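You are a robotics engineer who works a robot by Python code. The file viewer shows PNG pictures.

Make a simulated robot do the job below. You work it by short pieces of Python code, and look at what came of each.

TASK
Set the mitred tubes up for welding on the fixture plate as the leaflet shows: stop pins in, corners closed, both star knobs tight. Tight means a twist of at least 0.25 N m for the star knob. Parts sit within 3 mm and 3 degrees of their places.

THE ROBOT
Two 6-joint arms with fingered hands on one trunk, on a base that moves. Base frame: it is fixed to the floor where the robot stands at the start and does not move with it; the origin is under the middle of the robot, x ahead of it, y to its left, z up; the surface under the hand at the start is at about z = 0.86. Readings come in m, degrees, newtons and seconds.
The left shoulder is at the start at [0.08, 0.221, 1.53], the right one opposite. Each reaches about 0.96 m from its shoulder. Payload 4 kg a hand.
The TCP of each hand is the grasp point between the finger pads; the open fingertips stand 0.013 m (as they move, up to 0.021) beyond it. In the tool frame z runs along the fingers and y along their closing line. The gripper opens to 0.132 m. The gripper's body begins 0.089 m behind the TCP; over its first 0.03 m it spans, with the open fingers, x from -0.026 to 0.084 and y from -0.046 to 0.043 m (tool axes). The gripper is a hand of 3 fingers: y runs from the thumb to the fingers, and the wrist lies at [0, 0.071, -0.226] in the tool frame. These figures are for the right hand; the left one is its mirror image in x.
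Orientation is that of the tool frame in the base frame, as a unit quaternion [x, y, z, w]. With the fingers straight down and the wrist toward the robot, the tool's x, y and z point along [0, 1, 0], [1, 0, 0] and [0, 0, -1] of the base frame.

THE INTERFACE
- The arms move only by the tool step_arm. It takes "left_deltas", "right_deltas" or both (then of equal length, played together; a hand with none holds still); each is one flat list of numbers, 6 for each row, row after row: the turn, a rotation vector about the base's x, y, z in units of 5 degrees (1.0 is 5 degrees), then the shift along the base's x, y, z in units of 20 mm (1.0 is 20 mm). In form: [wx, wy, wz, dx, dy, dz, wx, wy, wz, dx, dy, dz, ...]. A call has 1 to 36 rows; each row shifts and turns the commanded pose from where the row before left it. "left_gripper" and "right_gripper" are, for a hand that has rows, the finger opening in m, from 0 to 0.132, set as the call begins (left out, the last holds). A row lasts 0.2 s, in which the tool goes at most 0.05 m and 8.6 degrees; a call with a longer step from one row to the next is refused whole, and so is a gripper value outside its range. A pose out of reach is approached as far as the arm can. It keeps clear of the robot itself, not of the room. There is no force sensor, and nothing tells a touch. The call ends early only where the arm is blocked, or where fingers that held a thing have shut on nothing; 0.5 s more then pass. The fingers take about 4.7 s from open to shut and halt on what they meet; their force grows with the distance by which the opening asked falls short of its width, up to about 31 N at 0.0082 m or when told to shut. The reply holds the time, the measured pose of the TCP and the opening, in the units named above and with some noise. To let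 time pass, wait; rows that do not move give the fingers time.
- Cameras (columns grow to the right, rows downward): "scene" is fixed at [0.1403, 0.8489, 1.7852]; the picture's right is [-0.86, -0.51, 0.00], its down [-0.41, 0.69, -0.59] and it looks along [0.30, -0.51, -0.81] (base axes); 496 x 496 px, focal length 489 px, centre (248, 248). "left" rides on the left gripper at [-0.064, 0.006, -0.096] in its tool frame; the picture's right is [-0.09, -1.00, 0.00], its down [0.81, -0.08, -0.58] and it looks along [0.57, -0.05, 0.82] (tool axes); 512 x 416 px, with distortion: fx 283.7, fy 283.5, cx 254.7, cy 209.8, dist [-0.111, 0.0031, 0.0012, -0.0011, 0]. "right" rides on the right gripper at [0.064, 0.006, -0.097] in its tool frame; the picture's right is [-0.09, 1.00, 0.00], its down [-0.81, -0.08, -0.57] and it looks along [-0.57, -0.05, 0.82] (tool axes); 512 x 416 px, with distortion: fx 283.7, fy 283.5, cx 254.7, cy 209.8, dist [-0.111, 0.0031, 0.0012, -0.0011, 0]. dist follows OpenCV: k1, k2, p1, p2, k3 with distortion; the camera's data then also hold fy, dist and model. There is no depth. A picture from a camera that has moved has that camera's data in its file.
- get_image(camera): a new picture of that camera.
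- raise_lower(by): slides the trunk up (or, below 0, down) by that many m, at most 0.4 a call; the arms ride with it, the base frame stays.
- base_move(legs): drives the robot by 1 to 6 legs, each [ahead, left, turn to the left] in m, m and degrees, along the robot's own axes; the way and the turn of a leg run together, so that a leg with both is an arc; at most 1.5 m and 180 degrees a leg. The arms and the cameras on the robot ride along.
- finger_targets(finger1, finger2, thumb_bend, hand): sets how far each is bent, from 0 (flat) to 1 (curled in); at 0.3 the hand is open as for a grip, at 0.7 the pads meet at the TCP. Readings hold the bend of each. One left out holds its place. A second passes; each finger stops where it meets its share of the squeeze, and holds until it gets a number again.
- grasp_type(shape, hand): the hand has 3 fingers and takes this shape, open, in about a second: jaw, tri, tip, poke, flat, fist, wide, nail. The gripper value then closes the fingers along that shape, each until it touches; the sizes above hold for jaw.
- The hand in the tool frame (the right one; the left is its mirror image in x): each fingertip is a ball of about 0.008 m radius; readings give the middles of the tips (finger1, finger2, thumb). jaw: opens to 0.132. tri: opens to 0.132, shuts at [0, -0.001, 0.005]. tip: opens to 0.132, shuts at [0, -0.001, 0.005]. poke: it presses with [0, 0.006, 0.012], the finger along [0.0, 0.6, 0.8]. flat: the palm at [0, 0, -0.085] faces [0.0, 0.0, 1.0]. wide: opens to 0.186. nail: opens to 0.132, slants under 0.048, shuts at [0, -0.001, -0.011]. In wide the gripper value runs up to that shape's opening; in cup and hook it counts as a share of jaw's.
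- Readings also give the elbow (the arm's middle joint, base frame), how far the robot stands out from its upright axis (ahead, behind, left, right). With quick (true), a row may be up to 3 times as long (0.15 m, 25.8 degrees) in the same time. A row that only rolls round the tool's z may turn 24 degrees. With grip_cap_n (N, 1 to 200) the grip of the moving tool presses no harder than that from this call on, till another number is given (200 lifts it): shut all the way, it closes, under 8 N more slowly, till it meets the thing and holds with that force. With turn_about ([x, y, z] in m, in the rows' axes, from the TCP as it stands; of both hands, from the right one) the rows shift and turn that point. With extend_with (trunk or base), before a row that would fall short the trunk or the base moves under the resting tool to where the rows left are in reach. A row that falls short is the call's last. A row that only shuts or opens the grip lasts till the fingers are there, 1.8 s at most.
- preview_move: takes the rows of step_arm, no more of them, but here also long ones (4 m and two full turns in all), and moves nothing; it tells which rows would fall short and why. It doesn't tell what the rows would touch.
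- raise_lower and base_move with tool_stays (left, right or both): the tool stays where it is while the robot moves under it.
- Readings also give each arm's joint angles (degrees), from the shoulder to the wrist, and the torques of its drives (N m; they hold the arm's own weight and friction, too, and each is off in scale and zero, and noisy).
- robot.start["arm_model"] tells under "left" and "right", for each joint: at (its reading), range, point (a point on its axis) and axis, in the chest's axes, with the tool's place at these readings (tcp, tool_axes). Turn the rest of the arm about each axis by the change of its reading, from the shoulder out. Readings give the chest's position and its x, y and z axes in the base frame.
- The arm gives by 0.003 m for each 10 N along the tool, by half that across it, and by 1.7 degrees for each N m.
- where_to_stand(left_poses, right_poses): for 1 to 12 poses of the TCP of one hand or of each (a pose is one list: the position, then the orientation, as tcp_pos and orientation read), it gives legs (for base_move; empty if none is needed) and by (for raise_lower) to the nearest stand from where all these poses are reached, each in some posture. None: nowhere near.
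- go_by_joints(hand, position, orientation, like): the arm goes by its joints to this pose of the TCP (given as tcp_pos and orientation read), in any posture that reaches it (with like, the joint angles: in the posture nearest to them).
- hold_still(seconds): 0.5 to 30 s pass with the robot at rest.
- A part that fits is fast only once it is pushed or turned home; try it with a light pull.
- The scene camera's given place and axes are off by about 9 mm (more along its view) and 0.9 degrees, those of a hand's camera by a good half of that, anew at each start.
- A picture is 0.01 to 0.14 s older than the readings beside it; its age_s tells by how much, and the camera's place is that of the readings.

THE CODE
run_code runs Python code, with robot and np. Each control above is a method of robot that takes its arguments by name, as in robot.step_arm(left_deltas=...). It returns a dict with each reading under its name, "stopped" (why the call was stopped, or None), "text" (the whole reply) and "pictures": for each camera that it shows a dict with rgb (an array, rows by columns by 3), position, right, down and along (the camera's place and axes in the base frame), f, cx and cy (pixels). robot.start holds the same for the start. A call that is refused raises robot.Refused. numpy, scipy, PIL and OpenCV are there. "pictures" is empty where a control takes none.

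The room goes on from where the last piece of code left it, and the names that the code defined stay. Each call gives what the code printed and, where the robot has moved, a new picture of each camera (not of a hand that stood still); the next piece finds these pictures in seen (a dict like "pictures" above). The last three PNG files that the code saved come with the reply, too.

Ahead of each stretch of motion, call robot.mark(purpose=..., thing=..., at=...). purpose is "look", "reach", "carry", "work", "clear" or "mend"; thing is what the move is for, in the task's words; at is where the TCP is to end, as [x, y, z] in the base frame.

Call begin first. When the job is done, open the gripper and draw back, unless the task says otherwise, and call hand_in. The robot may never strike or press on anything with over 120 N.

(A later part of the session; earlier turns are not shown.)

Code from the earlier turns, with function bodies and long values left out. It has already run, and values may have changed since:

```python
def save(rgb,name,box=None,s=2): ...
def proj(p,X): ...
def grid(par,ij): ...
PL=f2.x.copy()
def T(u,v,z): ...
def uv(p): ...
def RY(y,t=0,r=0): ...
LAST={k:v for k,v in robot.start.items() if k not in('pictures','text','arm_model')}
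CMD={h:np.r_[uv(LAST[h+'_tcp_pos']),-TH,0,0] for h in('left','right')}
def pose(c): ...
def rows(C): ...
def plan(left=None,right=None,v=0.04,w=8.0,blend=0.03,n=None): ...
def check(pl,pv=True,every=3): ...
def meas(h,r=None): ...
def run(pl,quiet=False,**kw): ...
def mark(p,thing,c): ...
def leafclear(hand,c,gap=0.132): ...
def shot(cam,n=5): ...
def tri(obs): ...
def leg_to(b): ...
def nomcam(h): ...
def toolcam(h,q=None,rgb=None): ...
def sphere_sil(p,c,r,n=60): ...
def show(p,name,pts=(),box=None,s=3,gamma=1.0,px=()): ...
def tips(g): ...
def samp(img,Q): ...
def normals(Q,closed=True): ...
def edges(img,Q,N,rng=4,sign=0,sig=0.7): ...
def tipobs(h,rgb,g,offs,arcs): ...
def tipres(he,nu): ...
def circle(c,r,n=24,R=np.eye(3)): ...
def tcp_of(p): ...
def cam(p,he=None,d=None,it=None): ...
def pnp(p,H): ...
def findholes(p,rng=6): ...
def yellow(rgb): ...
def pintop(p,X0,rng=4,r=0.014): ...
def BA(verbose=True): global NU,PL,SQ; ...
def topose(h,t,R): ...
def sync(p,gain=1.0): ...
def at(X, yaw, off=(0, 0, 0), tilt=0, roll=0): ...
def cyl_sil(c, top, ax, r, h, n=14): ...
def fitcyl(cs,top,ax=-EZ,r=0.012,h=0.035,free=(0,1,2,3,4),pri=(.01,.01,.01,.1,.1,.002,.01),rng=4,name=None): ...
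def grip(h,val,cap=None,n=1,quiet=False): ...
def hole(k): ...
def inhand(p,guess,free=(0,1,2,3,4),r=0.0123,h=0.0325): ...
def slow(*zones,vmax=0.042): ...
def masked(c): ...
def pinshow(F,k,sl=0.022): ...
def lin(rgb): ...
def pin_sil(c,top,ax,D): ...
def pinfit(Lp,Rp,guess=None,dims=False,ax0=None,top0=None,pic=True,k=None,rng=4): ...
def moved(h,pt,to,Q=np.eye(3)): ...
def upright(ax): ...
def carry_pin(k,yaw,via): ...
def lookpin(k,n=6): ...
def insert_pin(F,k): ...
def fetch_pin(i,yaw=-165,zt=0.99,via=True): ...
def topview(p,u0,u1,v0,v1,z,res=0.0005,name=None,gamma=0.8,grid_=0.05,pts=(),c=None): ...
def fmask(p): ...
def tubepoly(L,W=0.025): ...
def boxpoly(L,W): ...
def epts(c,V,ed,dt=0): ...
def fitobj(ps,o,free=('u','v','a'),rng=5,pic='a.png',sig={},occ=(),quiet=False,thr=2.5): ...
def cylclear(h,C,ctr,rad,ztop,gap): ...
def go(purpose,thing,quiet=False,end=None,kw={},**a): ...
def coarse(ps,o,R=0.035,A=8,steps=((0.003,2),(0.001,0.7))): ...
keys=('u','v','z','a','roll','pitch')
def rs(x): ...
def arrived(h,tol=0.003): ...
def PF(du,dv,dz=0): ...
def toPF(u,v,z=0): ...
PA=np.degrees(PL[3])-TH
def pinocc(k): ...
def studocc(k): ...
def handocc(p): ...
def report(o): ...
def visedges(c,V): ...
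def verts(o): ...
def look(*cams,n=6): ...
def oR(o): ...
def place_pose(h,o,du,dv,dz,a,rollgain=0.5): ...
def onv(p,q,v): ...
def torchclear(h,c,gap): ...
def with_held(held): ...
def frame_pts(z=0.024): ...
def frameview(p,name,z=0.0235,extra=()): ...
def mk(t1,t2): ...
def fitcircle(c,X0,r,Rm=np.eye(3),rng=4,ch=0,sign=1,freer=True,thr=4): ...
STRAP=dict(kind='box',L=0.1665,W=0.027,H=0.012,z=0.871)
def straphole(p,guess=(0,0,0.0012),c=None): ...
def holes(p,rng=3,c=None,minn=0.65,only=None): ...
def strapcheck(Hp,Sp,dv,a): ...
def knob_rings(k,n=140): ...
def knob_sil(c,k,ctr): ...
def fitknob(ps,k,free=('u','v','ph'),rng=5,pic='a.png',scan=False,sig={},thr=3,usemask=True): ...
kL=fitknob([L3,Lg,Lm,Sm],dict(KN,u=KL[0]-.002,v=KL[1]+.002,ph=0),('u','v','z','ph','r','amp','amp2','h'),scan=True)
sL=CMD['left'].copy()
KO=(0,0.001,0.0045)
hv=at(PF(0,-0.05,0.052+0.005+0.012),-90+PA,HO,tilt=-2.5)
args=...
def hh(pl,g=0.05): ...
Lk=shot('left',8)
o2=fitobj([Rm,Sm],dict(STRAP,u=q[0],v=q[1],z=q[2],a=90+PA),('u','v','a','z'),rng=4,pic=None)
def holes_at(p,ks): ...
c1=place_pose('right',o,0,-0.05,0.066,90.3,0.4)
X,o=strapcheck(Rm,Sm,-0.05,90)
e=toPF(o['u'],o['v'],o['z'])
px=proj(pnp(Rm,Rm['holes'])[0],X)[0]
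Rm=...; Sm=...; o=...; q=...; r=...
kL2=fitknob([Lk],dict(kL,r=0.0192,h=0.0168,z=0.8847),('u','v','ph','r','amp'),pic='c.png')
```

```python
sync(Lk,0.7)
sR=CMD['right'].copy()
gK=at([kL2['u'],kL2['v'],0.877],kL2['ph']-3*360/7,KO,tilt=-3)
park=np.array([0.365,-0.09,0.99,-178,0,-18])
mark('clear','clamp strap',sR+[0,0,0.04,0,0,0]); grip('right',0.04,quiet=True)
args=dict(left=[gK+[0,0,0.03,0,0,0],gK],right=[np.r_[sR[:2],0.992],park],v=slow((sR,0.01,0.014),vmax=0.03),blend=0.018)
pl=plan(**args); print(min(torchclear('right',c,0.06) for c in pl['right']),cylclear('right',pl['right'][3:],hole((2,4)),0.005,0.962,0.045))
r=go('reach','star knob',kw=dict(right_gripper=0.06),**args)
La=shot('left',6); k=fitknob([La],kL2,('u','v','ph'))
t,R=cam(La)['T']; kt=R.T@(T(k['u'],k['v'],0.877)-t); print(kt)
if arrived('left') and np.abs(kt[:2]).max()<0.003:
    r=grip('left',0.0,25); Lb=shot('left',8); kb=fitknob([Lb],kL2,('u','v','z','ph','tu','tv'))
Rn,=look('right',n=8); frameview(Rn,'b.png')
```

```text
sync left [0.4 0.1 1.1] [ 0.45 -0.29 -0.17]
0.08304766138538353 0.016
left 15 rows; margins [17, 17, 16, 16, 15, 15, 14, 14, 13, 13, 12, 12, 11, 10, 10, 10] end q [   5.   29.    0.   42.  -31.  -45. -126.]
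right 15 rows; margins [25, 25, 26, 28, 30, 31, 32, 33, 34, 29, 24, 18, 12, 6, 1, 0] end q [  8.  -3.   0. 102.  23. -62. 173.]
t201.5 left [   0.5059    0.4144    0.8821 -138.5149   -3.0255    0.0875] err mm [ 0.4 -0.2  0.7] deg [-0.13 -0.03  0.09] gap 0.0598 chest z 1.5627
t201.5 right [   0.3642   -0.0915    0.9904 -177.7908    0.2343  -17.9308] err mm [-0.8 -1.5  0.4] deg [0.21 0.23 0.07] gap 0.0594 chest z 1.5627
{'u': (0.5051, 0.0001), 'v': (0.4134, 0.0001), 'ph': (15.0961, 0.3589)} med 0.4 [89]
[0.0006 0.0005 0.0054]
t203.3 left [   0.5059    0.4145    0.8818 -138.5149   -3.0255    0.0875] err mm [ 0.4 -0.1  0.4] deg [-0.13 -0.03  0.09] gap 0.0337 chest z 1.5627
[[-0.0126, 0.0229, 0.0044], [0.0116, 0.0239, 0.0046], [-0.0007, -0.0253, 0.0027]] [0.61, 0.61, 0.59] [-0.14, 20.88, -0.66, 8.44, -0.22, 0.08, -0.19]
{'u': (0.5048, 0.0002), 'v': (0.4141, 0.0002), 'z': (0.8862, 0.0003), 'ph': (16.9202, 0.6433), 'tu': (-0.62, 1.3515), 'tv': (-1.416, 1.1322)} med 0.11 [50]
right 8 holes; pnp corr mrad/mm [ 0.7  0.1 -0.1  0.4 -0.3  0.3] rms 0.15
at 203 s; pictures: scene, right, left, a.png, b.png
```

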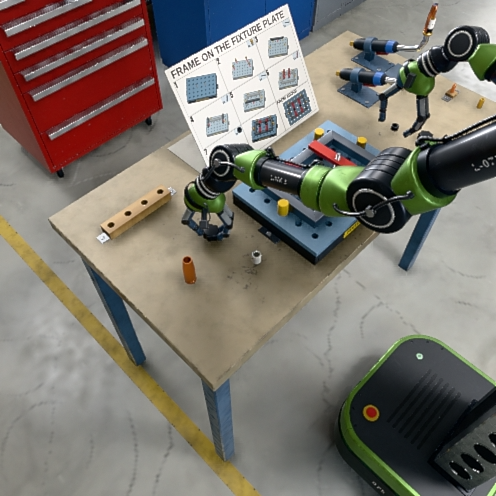

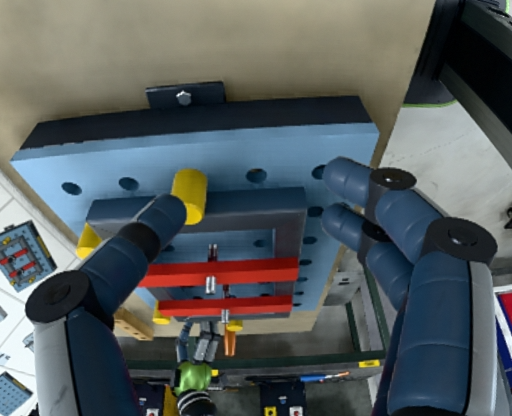

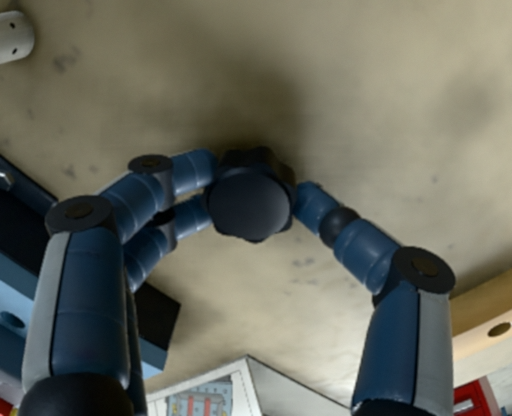

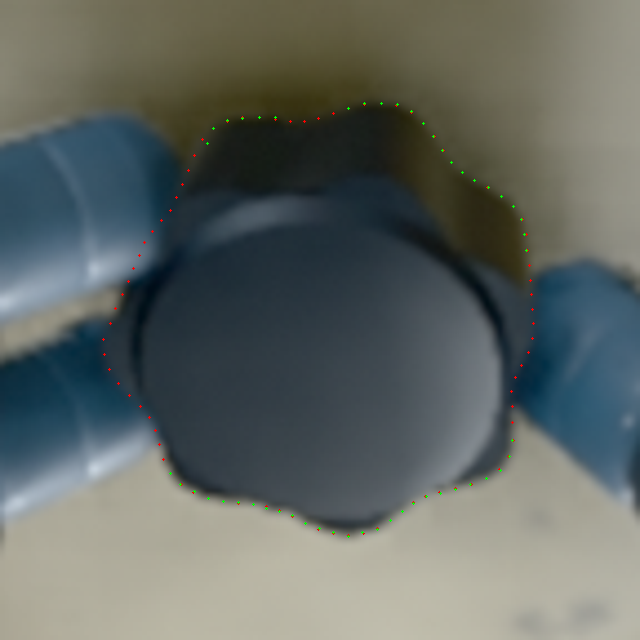

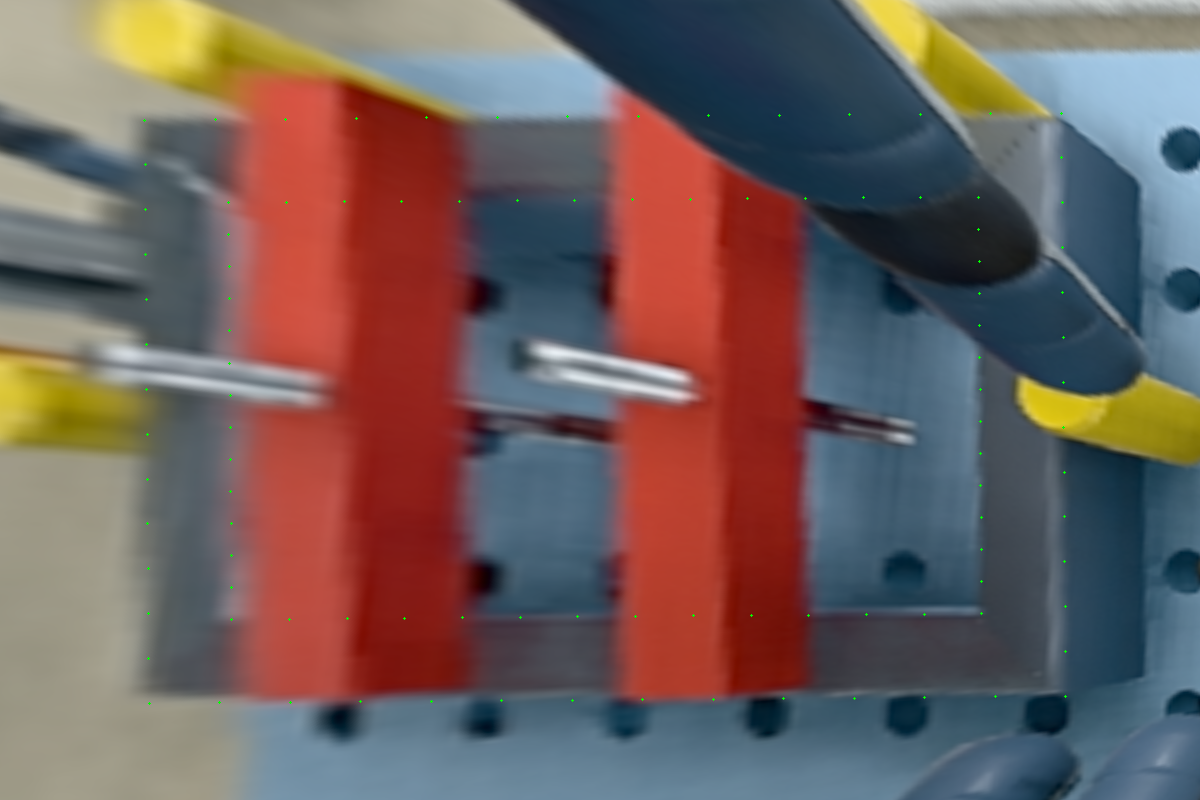

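```python
sync(Lb,0.5)
t,R=cam(Lb)['T']; KT={'left':R.T@(T(kb['u'],kb['v'],kb['z'])-t)}; print(KT)
KH=0.0255; KN=dict(r=0.0193,amp=0.0013,h=0.0168)
s0=CMD['left'].copy()
hv=at(PF(0,0.05,0.052+0.004+KH),-82,KT['left'],tilt=-3)
r=go('carry','star knob',end=hv-[0,0,0.018,0,0,0],left=[np.r_[s0[:2],1.003,-132],np.r_[hv[:2],1.0,hv[3]-3,hv[4:]],hv],v=slow((s0,0.005,0.01),(hv,0.0,0.008),vmax=0.032),blend=[0.045,0.01])
Lm,Rm,Sm=look('left','right','scene',n=8)
def knobnow(h,Hp,others=(),free=('u','v','z','ph','tu','tv'),pic='a.png',**kw):
    t,R=cam(Hp)['T']; q=uv(t+R@KT[h])
    k=fitknob([Hp]+list(others),dict(KN,u=q[0],v=q[1],z=q[2],ph=topose(h,t,R)[3]),free,pic=pic,**kw)
    dv=0.05 if h=='left' else -0.05
    print('knob top - stud axis mm',np.round((toPF(k['u'],k['v'],k['z'])-[0,dv,0])*1000,2),'ph-yaw',round(k['ph']-topose(h,t,R)[3],1),'in tool',np.round(R.T@(T(k['u'],k['v'],k['z'])-t)*1000,1)); return k
k=knobnow('left',Lm)
def sideview(p,dv,name='b.png',k=None):
    c=pnp(p,p['holes'])[0] if len(p.get('holes',()))>=4 else cam(p); q=proj(c,T(*PF(0,dv,0.055)))[0].astype(int)
    show(c,name,[circle(T(*PF(0,dv,0.052)),0.004,12)]+([knob_rings(k,42)[0],knob_rings(k,42)[-1]] if k else []),(q[0]-45,q[1]-35,q[0]+45,q[1]+35),11,0.6)
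sideview(Rm,0.05,k=k)
```

```text
sync left [-0.2 -0.1  0.7] [-0.1  -0.02  0.1 ]
{'left': array([ 0.0001,  0.0009, -0.0041])}
left 17 rows; margins [10, 11, 12, 14, 18, 21, 24, 25, 26, 26, 24, 19, 14, 9, 5, 3, 3, 3] end q [ -24.   24.    0.   69.  -33. -111.  -65.]
t207.6 left [  0.4129   0.1689   0.9866 -81.9877  -2.6395   0.0175] err mm [ 0.8 -0.4  0.1] deg [0.01 0.36 0.02] gap 0.0333 chest z 1.563
left 5 holes; pnp corr mrad/mm [-4.4 -1.8 -3.   0.1 -0.7 -0.1] rms 0.04
right 8 holes; pnp corr mrad/mm [ 1.1 -0.1  1.  -0.1  0.3  0.3] rms 0.06
scene 8 holes; pnp corr mrad/mm [ 0.3  0.2  0.9 -0.4 -0.8 -0. ] rms 0.08
{'u': (0.4133, 0.0002), 'v': (0.1674, 0.0002), 'z': (0.9911, 0.0004), 'ph': (-81.487, 0.6217), 'tu': (0.8828, 1.3467), 'tv': (-0.3061, 1.1802)} med 0.1 [46]
knob top - stud axis mm [ 1.01 -1.23 82.01] ph-yaw 0.5 in tool [ 0.6  2.  -3.8]
at 208 s; pictures: scene, left, a.png, b.png
```

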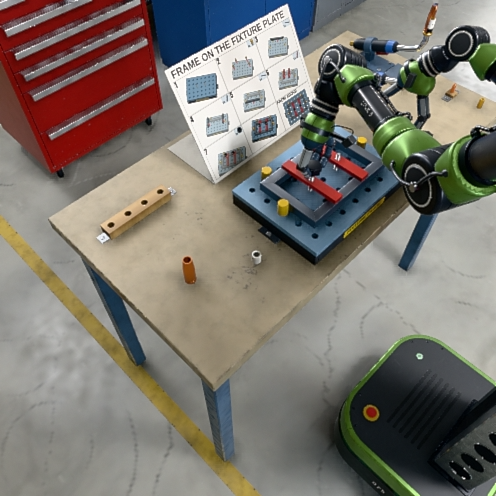

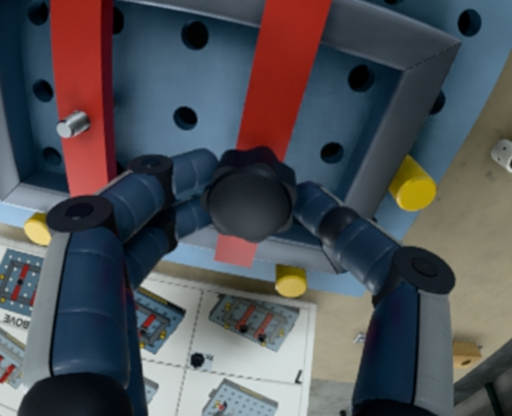

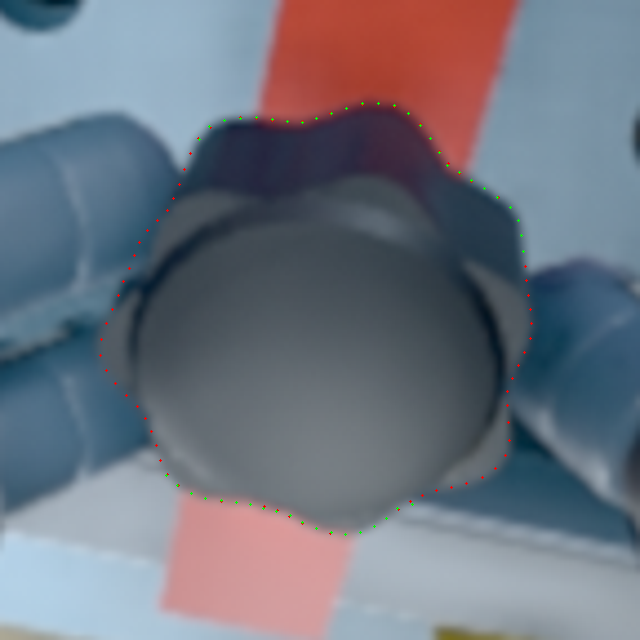

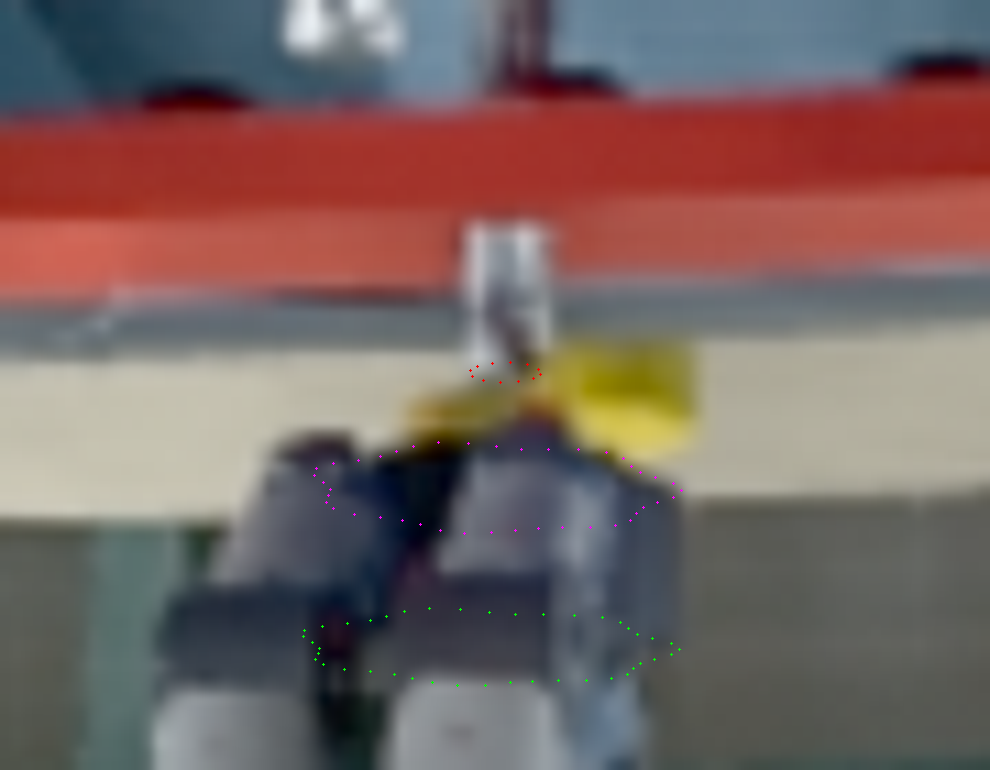

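```python
s0=CMD['left'].copy(); print(LAST['left_joint torques'])
r=run(plan(left=[s0+[-0.0009,0.0012,-0.003,0,0,0],s0+[-0.0009,0.0012,-0.009,0,0,0]],v=0.003,blend=0.001)); print(r['left_joint torques'],r['left_fingertips'])
Lm,Rm=look('left','right',n=8); k=knobnow('left',Lm); sideview(Rm,0.05,k=k)
```

```text
[0.28, 18.82, -0.95, 7.94, -0.35, -0.26, -0.11]
t209.0 left [  0.4122   0.1705   0.9773 -81.7531  -2.7516   0.0175] err mm [ 0.9  0.1 -0.2] deg [0.25 0.25 0.02] gap 0.0333 chest z 1.563
[0.01, 20.42, -1.47, 8.16, -0.71, -0.07, -0.16] [[-0.0126, 0.0229, 0.0044], [0.0116, 0.0239, 0.0046], [-0.0007, -0.0253, 0.0027]]
left 5 holes; pnp corr mrad/mm [-2.6 -2.9 -2.9 -0.7 -0.7 -0.3] rms 0.1
right 8 holes; pnp corr mrad/mm [ 1.1 -0.5  0.5 -0.3  0.4  0.3] rms 0.07
{'u': (0.4123, 0.0002), 'v': (0.1689, 0.0003), 'z': (0.9813, 0.0003), 'ph': (-80.8864, 0.7072), 'tu': (0.4024, 1.3996), 'tv': (-0.4929, 1.3021)} med 0.09 [40]
knob top - stud axis mm [ 0.02  0.32 72.19] ph-yaw 0.9 in tool [-0.1  1.7 -3.4]
at 209 s; pictures: scene, left, a.png, b.png
```

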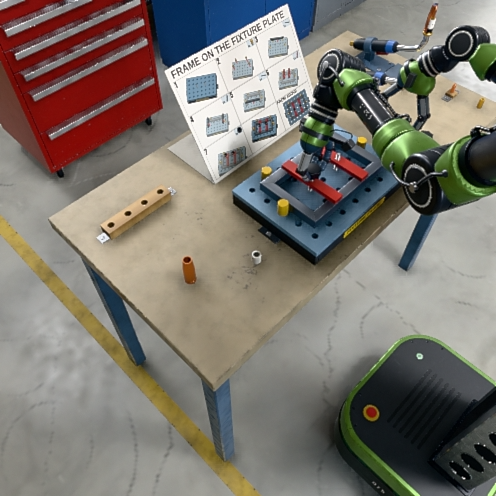

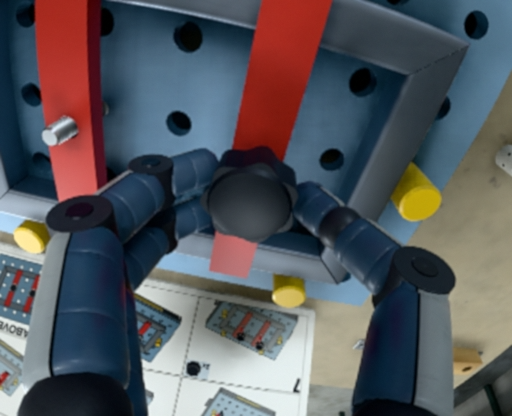

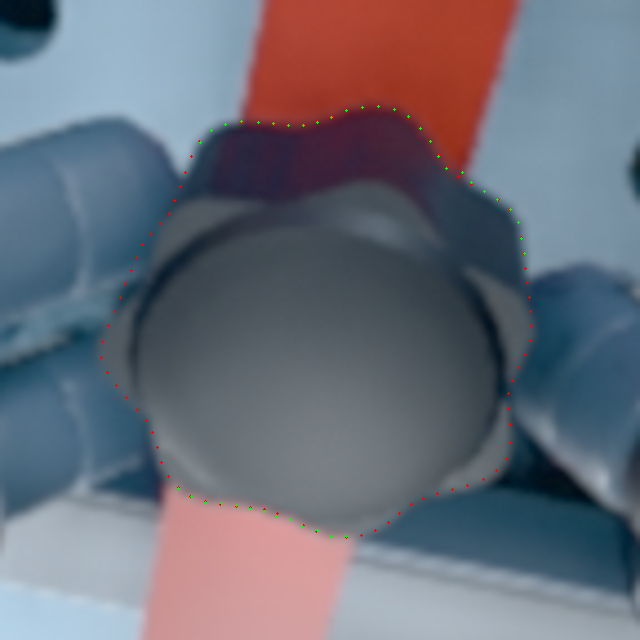

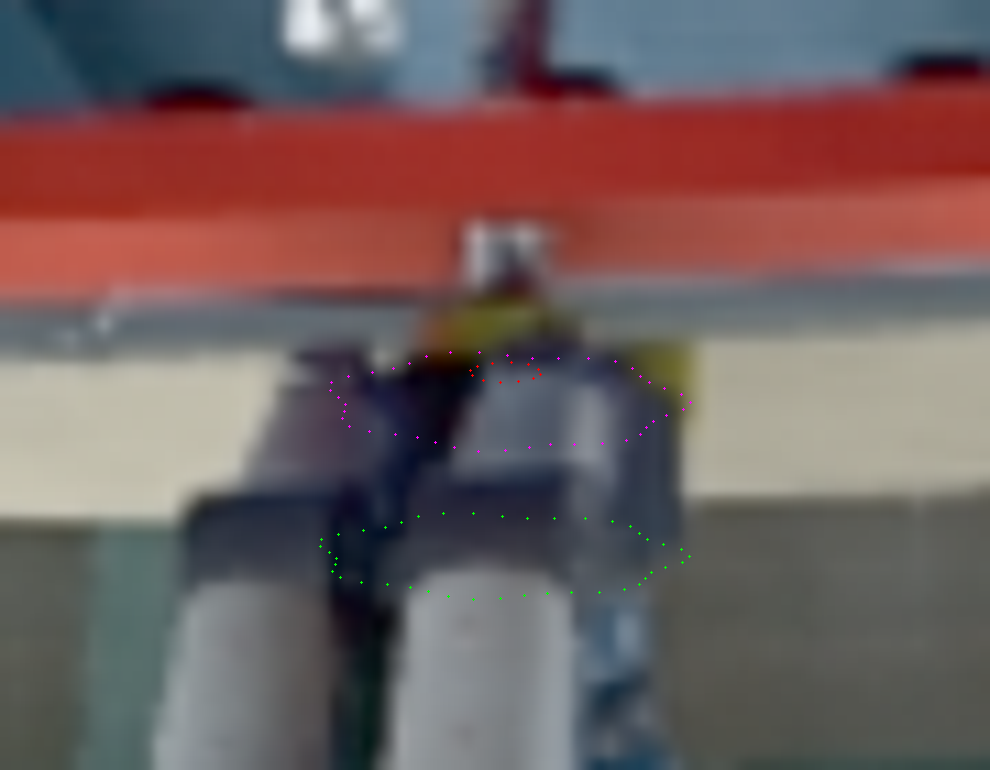

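```python
r=run(plan(left=[CMD['left']+[0,-0.0002,-0.005,0,0,0]],v=0.002)); print(r['left_joint torques'],r['left_fingertips'])
Lm,Rm=look('left','right',n=8); k=knobnow('left',Lm); sideview(Rm,0.05,k=k)
```

```text
t210.3 left [  0.4109   0.1701   0.9738 -82.1057  -2.9769   0.1523] err mm [-0.3 -0.1  1.3] deg [-0.11  0.02  0.15] gap 0.0333 chest z 1.5622
[0.51, 18.73, -1.52, 6.87, -0.79, 0.17, 0.02] [[-0.0126, 0.0229, 0.0044], [0.0113, 0.0237, 0.0044], [-0.0007, -0.0253, 0.0027]]
left 3 holes; pnp corr mrad/mm [-3.4 -0.6 -0.1 -0.2 -1.  -0.6] rms 0.01
right 10 holes; pnp corr mrad/mm [0.8 0.1 0.7 0.  0.6 0.2] rms 0.11
{'u': (0.4115, 0.0002), 'v': (0.1701, 0.0003), 'z': (0.9779, 0.0003), 'ph': (-80.495, 0.7435), 'tu': (-0.8969, 1.6205), 'tv': (-0.5008, 1.3424)} med 0.11 [39]
knob top - stud axis mm [-0.77  1.5  68.72] ph-yaw 1.5 in tool [-0.1  0.5 -3.6]
at 210 s; pictures: scene, left, a.png, b.png
```

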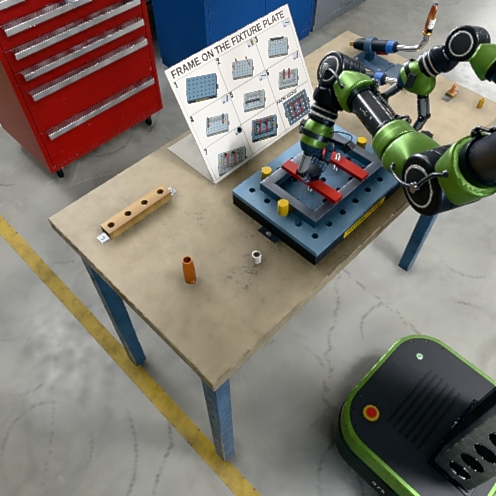

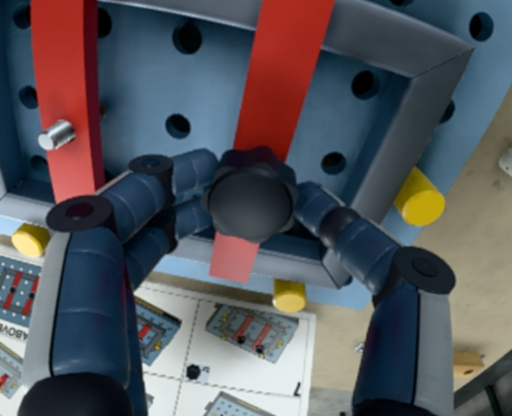

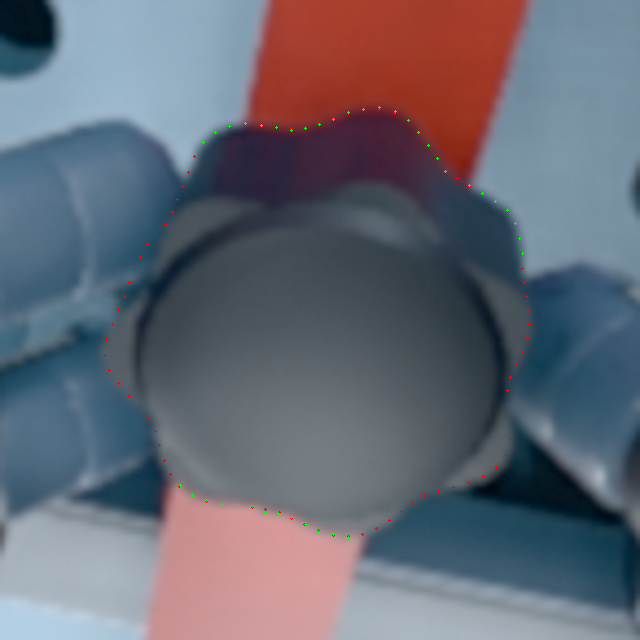

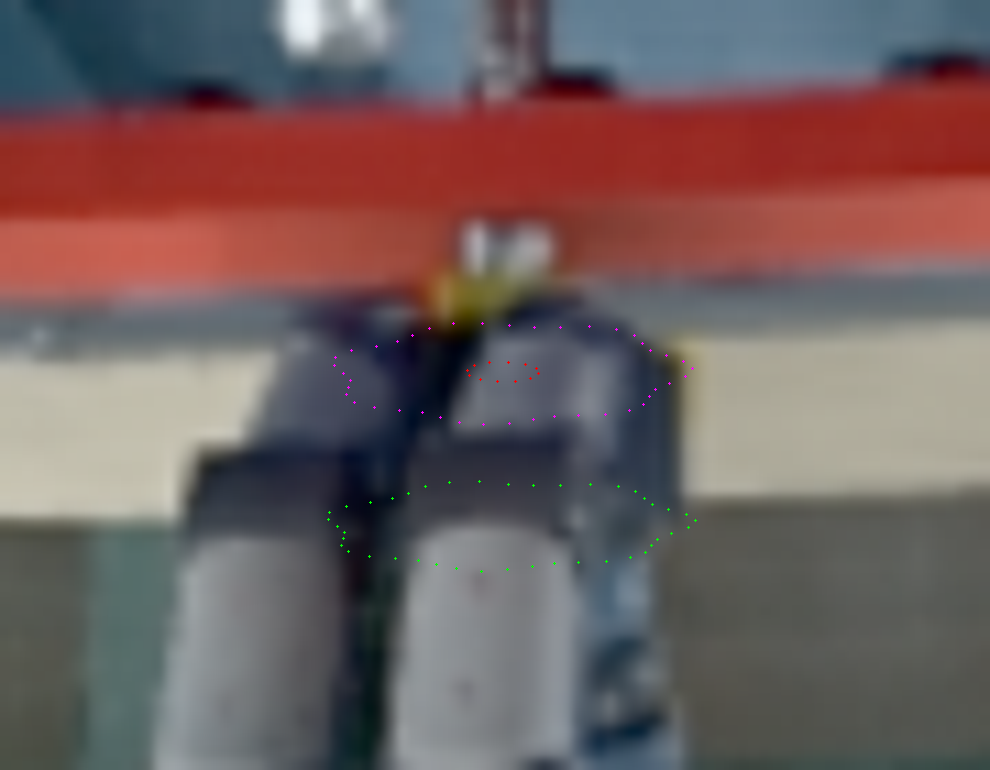

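```python
import inspect
print(LAST)
L,Rr,S=look('left','right','scene')
from PIL import Image
Image.fromarray(np.clip(L['rgb'],0,255).astype('uint8')).resize((1024,832),Image.LANCZOS).save('a.png')
Image.fromarray(np.clip(Rr['rgb'],0,255).astype('uint8')).resize((1024,832),Image.LANCZOS).save('b.png')
Image.fromarray(np.clip(S['rgb'],0,255).astype('uint8')).resize((992,992),Image.LANCZOS).save('c.png')
```

```text
{'stopped': None, 't': 210.3, 'left_tcp_pos': [0.4396, 0.0676, 0.9738], 'left_orientation': [0.998, -0.051, 0.0, 0.026], 'left_finger_gap': 0.0333, 'left_shape': 'jaw', 'left_bend': [0.61, 0.61, 0.59], 'left_fingertips': [[-0.0126, 0.0229, 0.0044], [0.0113, 0.0237, 0.0044], [-0.0007, -0.0253, 0.0027]], 'left_joint angles': [-23.9, 23.7, 0.0, 67.5, -32.8, -109.6, -64.0], 'left_joint torques': [0.51, 18.73, -1.52, 6.87, -0.79, 0.17, 0.02], 'left_elbow': [0.1622, 0.218, 1.2371], 'right_tcp_pos': [0.331, -0.1755, 0.9894], 'right_orientation': [-0.624, 0.766, 0.097, 0.121], 'right_finger_gap': 0.0594, 'right_shape': 'jaw', 'right_bend': [0.52, 0.52, 0.52], 'right_fingertips': [[0.0115, 0.0369, 0.0054], [-0.0116, 0.0368, 0.0047], [-0.0006, -0.0388, 0.0042]], 'right_joint angles': [7.7, -3.0, 0.0, 102.5, 22.9, -62.1, 172.7], 'right_joint torques': [-0.1, 8.03, -3.26, 6.11, 0.66, 0.72, -0.12], 'right_elbow': [-0.0755, -0.1041, 1.1841], "left joints allow a turn about the tool's z of": [110.0, -10.0], 'trunk travel left (down, up)': [-0.815, 0.025], 'robot x, y, heading': [-0.1152, 0.1398, -13.7], 'stands out': [0.617, 0.29, 0.314, 0.327], 'chest position': [-0.1131, 0.1383, 1.5622], 'chest axes': [[0.9709, -0.2396, -0.0017], [0.2396, 0.9709, 0.0007], [0.0015, -0.0011, 1.0]]}
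left 3 holes; pnp corr mrad/mm [-3.3 -0.3  0.  -0.2 -1.  -0.6] rms 0.01
right 10 holes; pnp corr mrad/mm [ 0.8  0.1  0.6 -0.   0.6  0.2] rms 0.1
scene 8 holes; pnp corr mrad/mm [ 0.3  0.1  0.9 -0.4 -0.7 -0.1] rms 0.08
at 210 s; pictures: a.png, b.png, c.png
```

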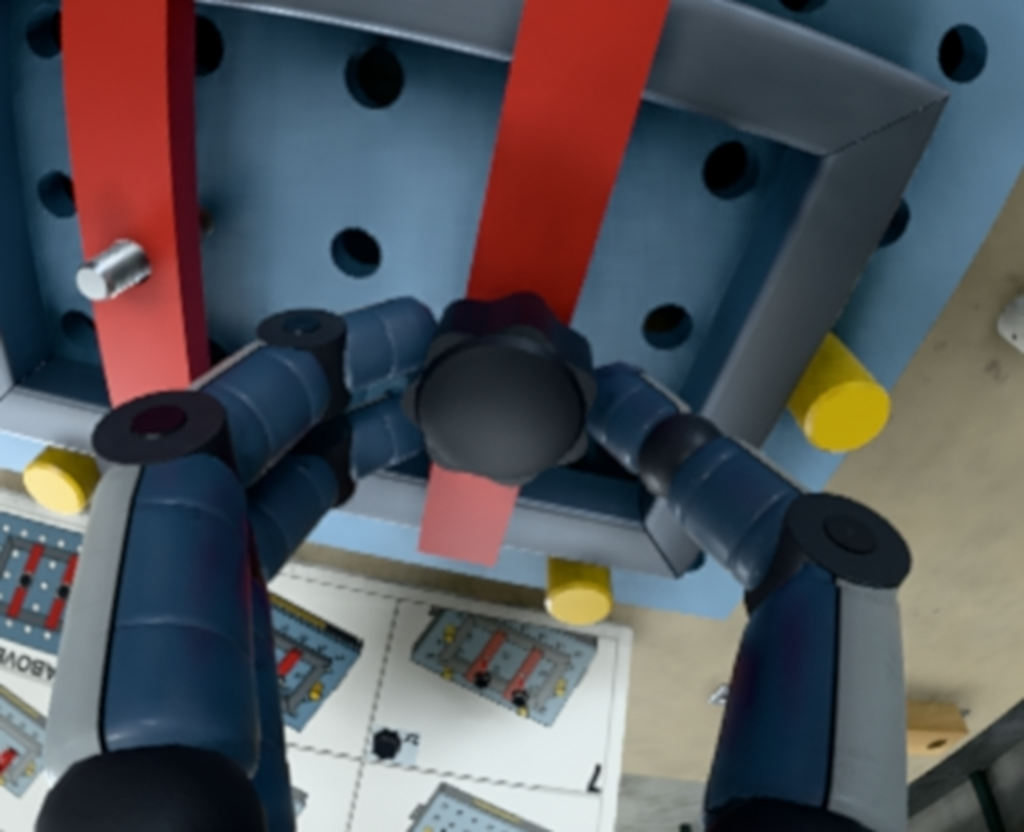

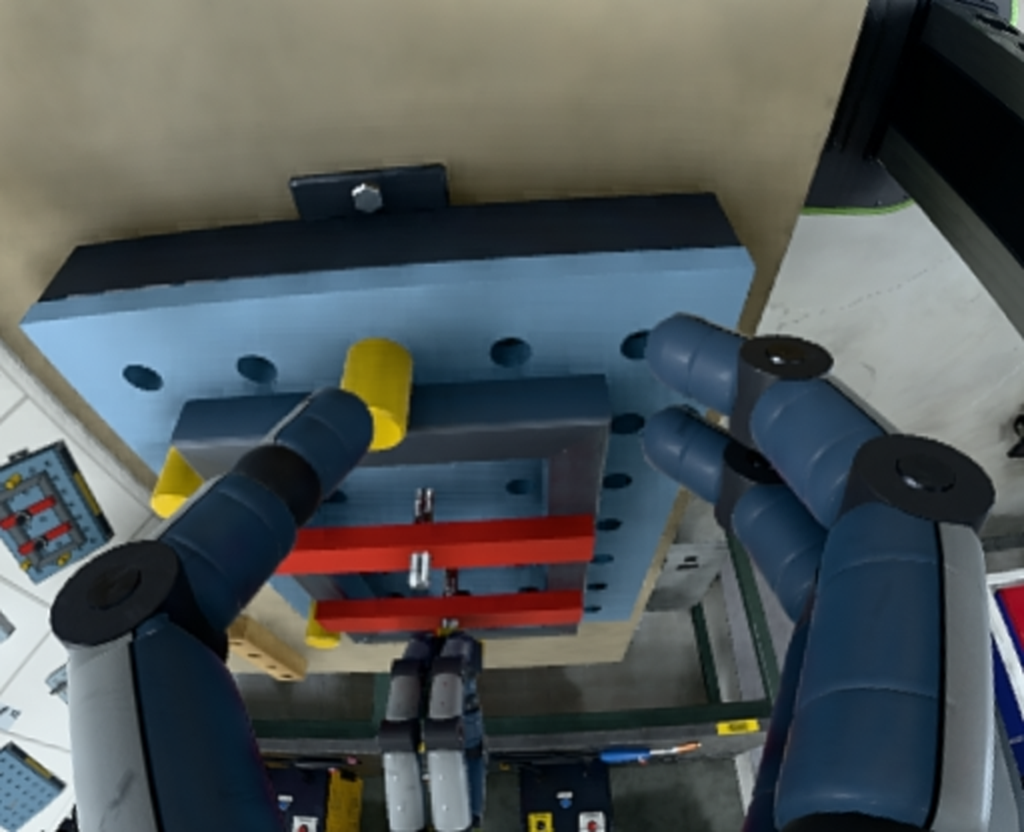

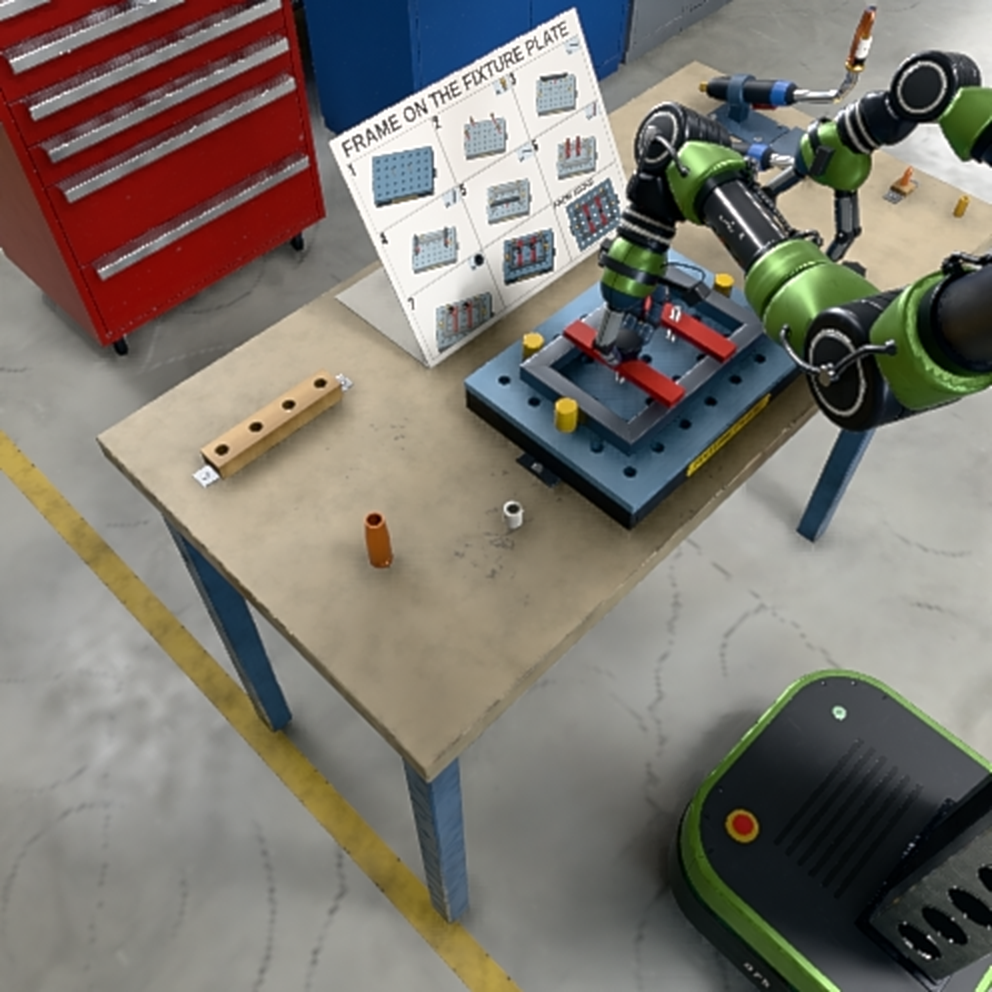

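```python
k0=knobnow('left',L,[Rr,S])
def turnwps(h,y1,dz,X0=None,n=12):
    c=CMD[h]; X0=uv(T(*c[:3])+RY(*c[3:])@KT[h]) if X0 is None else np.array(X0)
    return [at(X0+[0,0,dz*t],c[3]+(y1-c[3])*t,KT[h],c[4],c[5]) for t in np.linspace(0,1,n+1)[1:]]
c=CMD['left']; X0=uv(T(*c[:3])+RY(*c[3:])@KT['left']); print(X0,toPF(*X0)*1000)
pl=plan(left=turnwps('left',-184.9,-0.0005),blend=0.002,w=8.3); check(pl)
print(hh({'left':pl['left'],'right':[CMD['right']]*len(pl['left'])}),[round(leafclear('left',c,0.04),3) for c in pl['left'][::3]])
sideview(Rr,0.05,k=k0)
```

```text
{'u': (0.4114, 0.0002), 'v': (0.1701, 0.0003), 'z': (0.9784, 0.0001), 'ph': (-81.4194, 0.7441), 'tu': (0.1055, 0.5252), 'tv': (-0.0157, 1.2069)} med 0.36 [40, 53, 58]
knob top - stud axis mm [-0.87  1.5  69.29] ph-yaw 0.6 in tool [-0.2  0.5 -4.2]
[0.4114 0.1696 0.9766] [-0.8924 51.0068 67.5   ]
left 14 rows; margins [5, 7, 10, 14, 18, 23, 27, 28, 29, 30, 30, 31, 21, 13, 9] end q [ -20.   10.    0.   87.  -11.  -61. -162.]
every row is in reach
left fingertips at the last pose, as now bent (base frame): [[0.423, 0.086, 0.969], [0.415, 0.063, 0.969], [0.465, 0.059, 0.968]]
0.142141336159883 [np.float64(0.221), np.float64(0.229), np.float64(0.217), np.float64(0.205), np.float64(0.2)]
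at 210 s; pictures: scene, a.png, b.png
```

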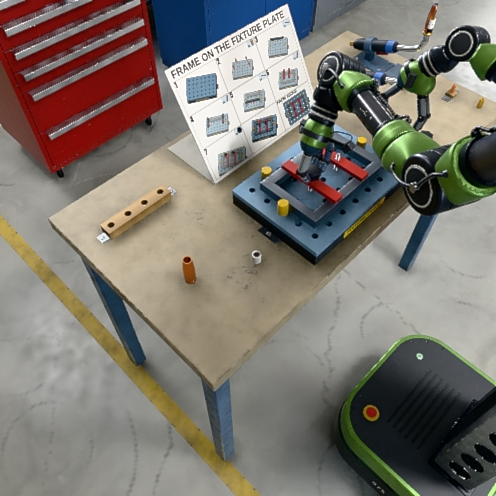

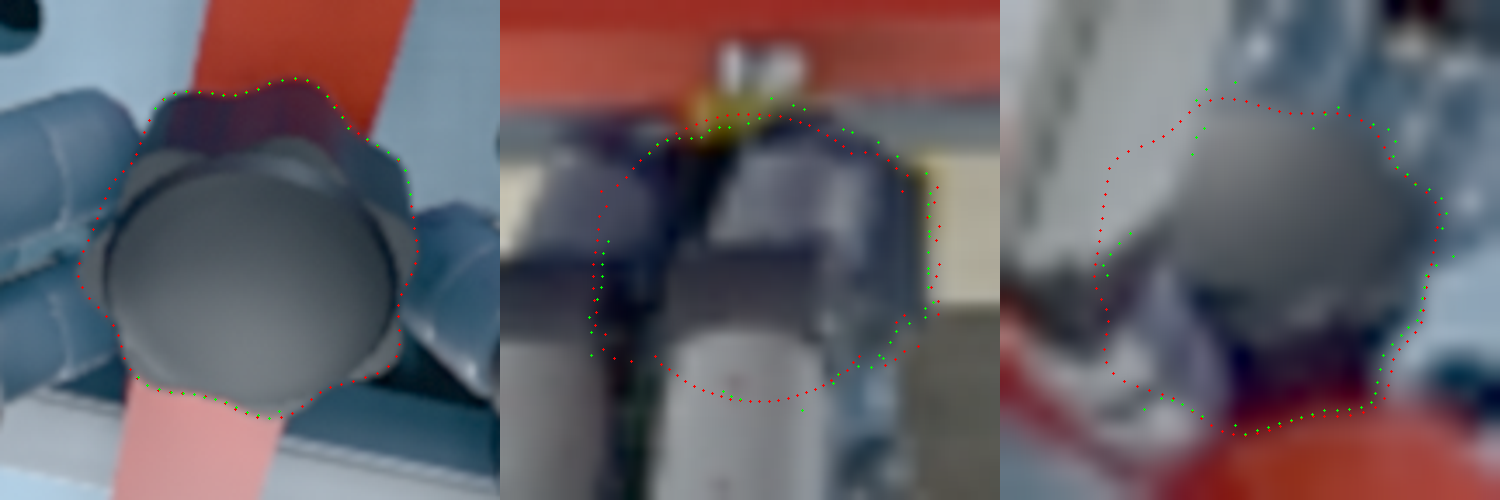

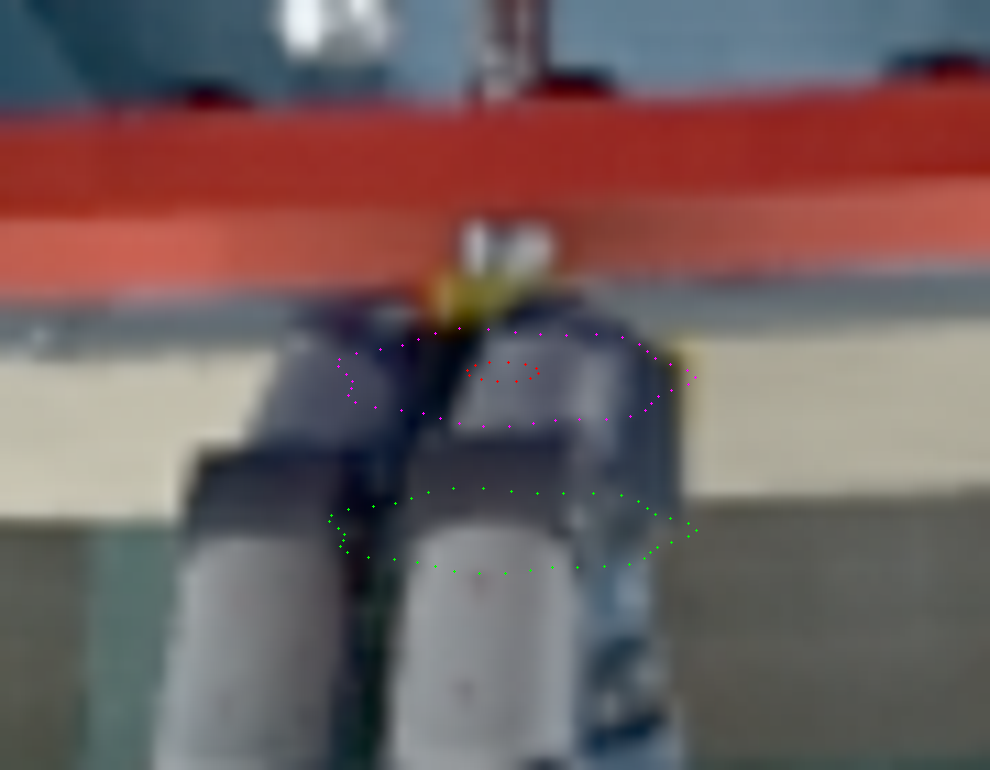

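```python
def turnwps(h,y1,X1,n=12):
    c=CMD[h]; X0=uv(T(*c[:3])+RY(*c[3:])@KT[h]); X1=np.array(X1)
    return [at(X0+(X1-X0)*t,c[3]+(y1-c[3])*t,KT[h],c[4],c[5]) for t in np.linspace(0,1,n+1)[1:]]
r=go('work','left star knob',left=turnwps('left',-184.9,PF(-0.0003,0.0503,0.0670)),blend=0.002,w=8.3)
print(r['left_joint torques'],r['left_fingertips'],r['left_joint angles'],r["left joints allow a turn about the tool's z of"])
L,Rr,S=look('left','right','scene')
k1=knobnow('left',L,[Rr,S]); sideview(Rr,0.05,k=k1); save(L['rgb'],'c.png')
```

```text
left 14 rows; margins [5, 7, 10, 14, 18, 23, 27, 28, 29, 30, 30, 31, 21, 13, 9] end q [ -20.   10.    0.   86.  -11.  -61. -162.]
t213.6 left [   0.4125    0.17      0.9725 -184.6466   -3.3434    0.1311] err mm [-0.2  1.1  0.5] deg [ 0.25 -0.34  0.13] gap 0.0335 chest z 1.5622
[1.03, 13.16, -1.78, 7.76, -0.44, 0.28, -0.34] [[-0.0126, 0.0229, 0.0044], [0.0113, 0.0237, 0.0044], [-0.0007, -0.0253, 0.0027]] [-20.0, 9.8, 0.0, 87.2, -10.3, -61.6, -162.7] [0.0, -110.0]
left 3 holes; pnp corr mrad/mm [ 1.2  0.2 -1.   0.2 -0.5  0.8] rms 0.07
right 10 holes; pnp corr mrad/mm [0.8 0.3 0.9 0.1 0.5 0.3] rms 0.1
scene 6 holes; pnp corr mrad/mm [ 0.3  0.1  0.2  0.2 -0.8 -0.2] rms 0.03
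{'u': (0.4118, 0.0002), 'v': (0.1696, 0.0002), 'z': (0.9769, 0.0002), 'ph': (-184.7201, 0.9495), 'tu': (0.0037, 0.8189), 'tv': (-0.0028, 1.1043)} med 0.42 [47, 48, 42]
knob top - stud axis mm [-0.5   1.03 67.81] ph-yaw -0.0 in tool [ 0.   0.8 -4.1]
at 214 s; pictures: scene, left, a.png, b.png, c.png
```

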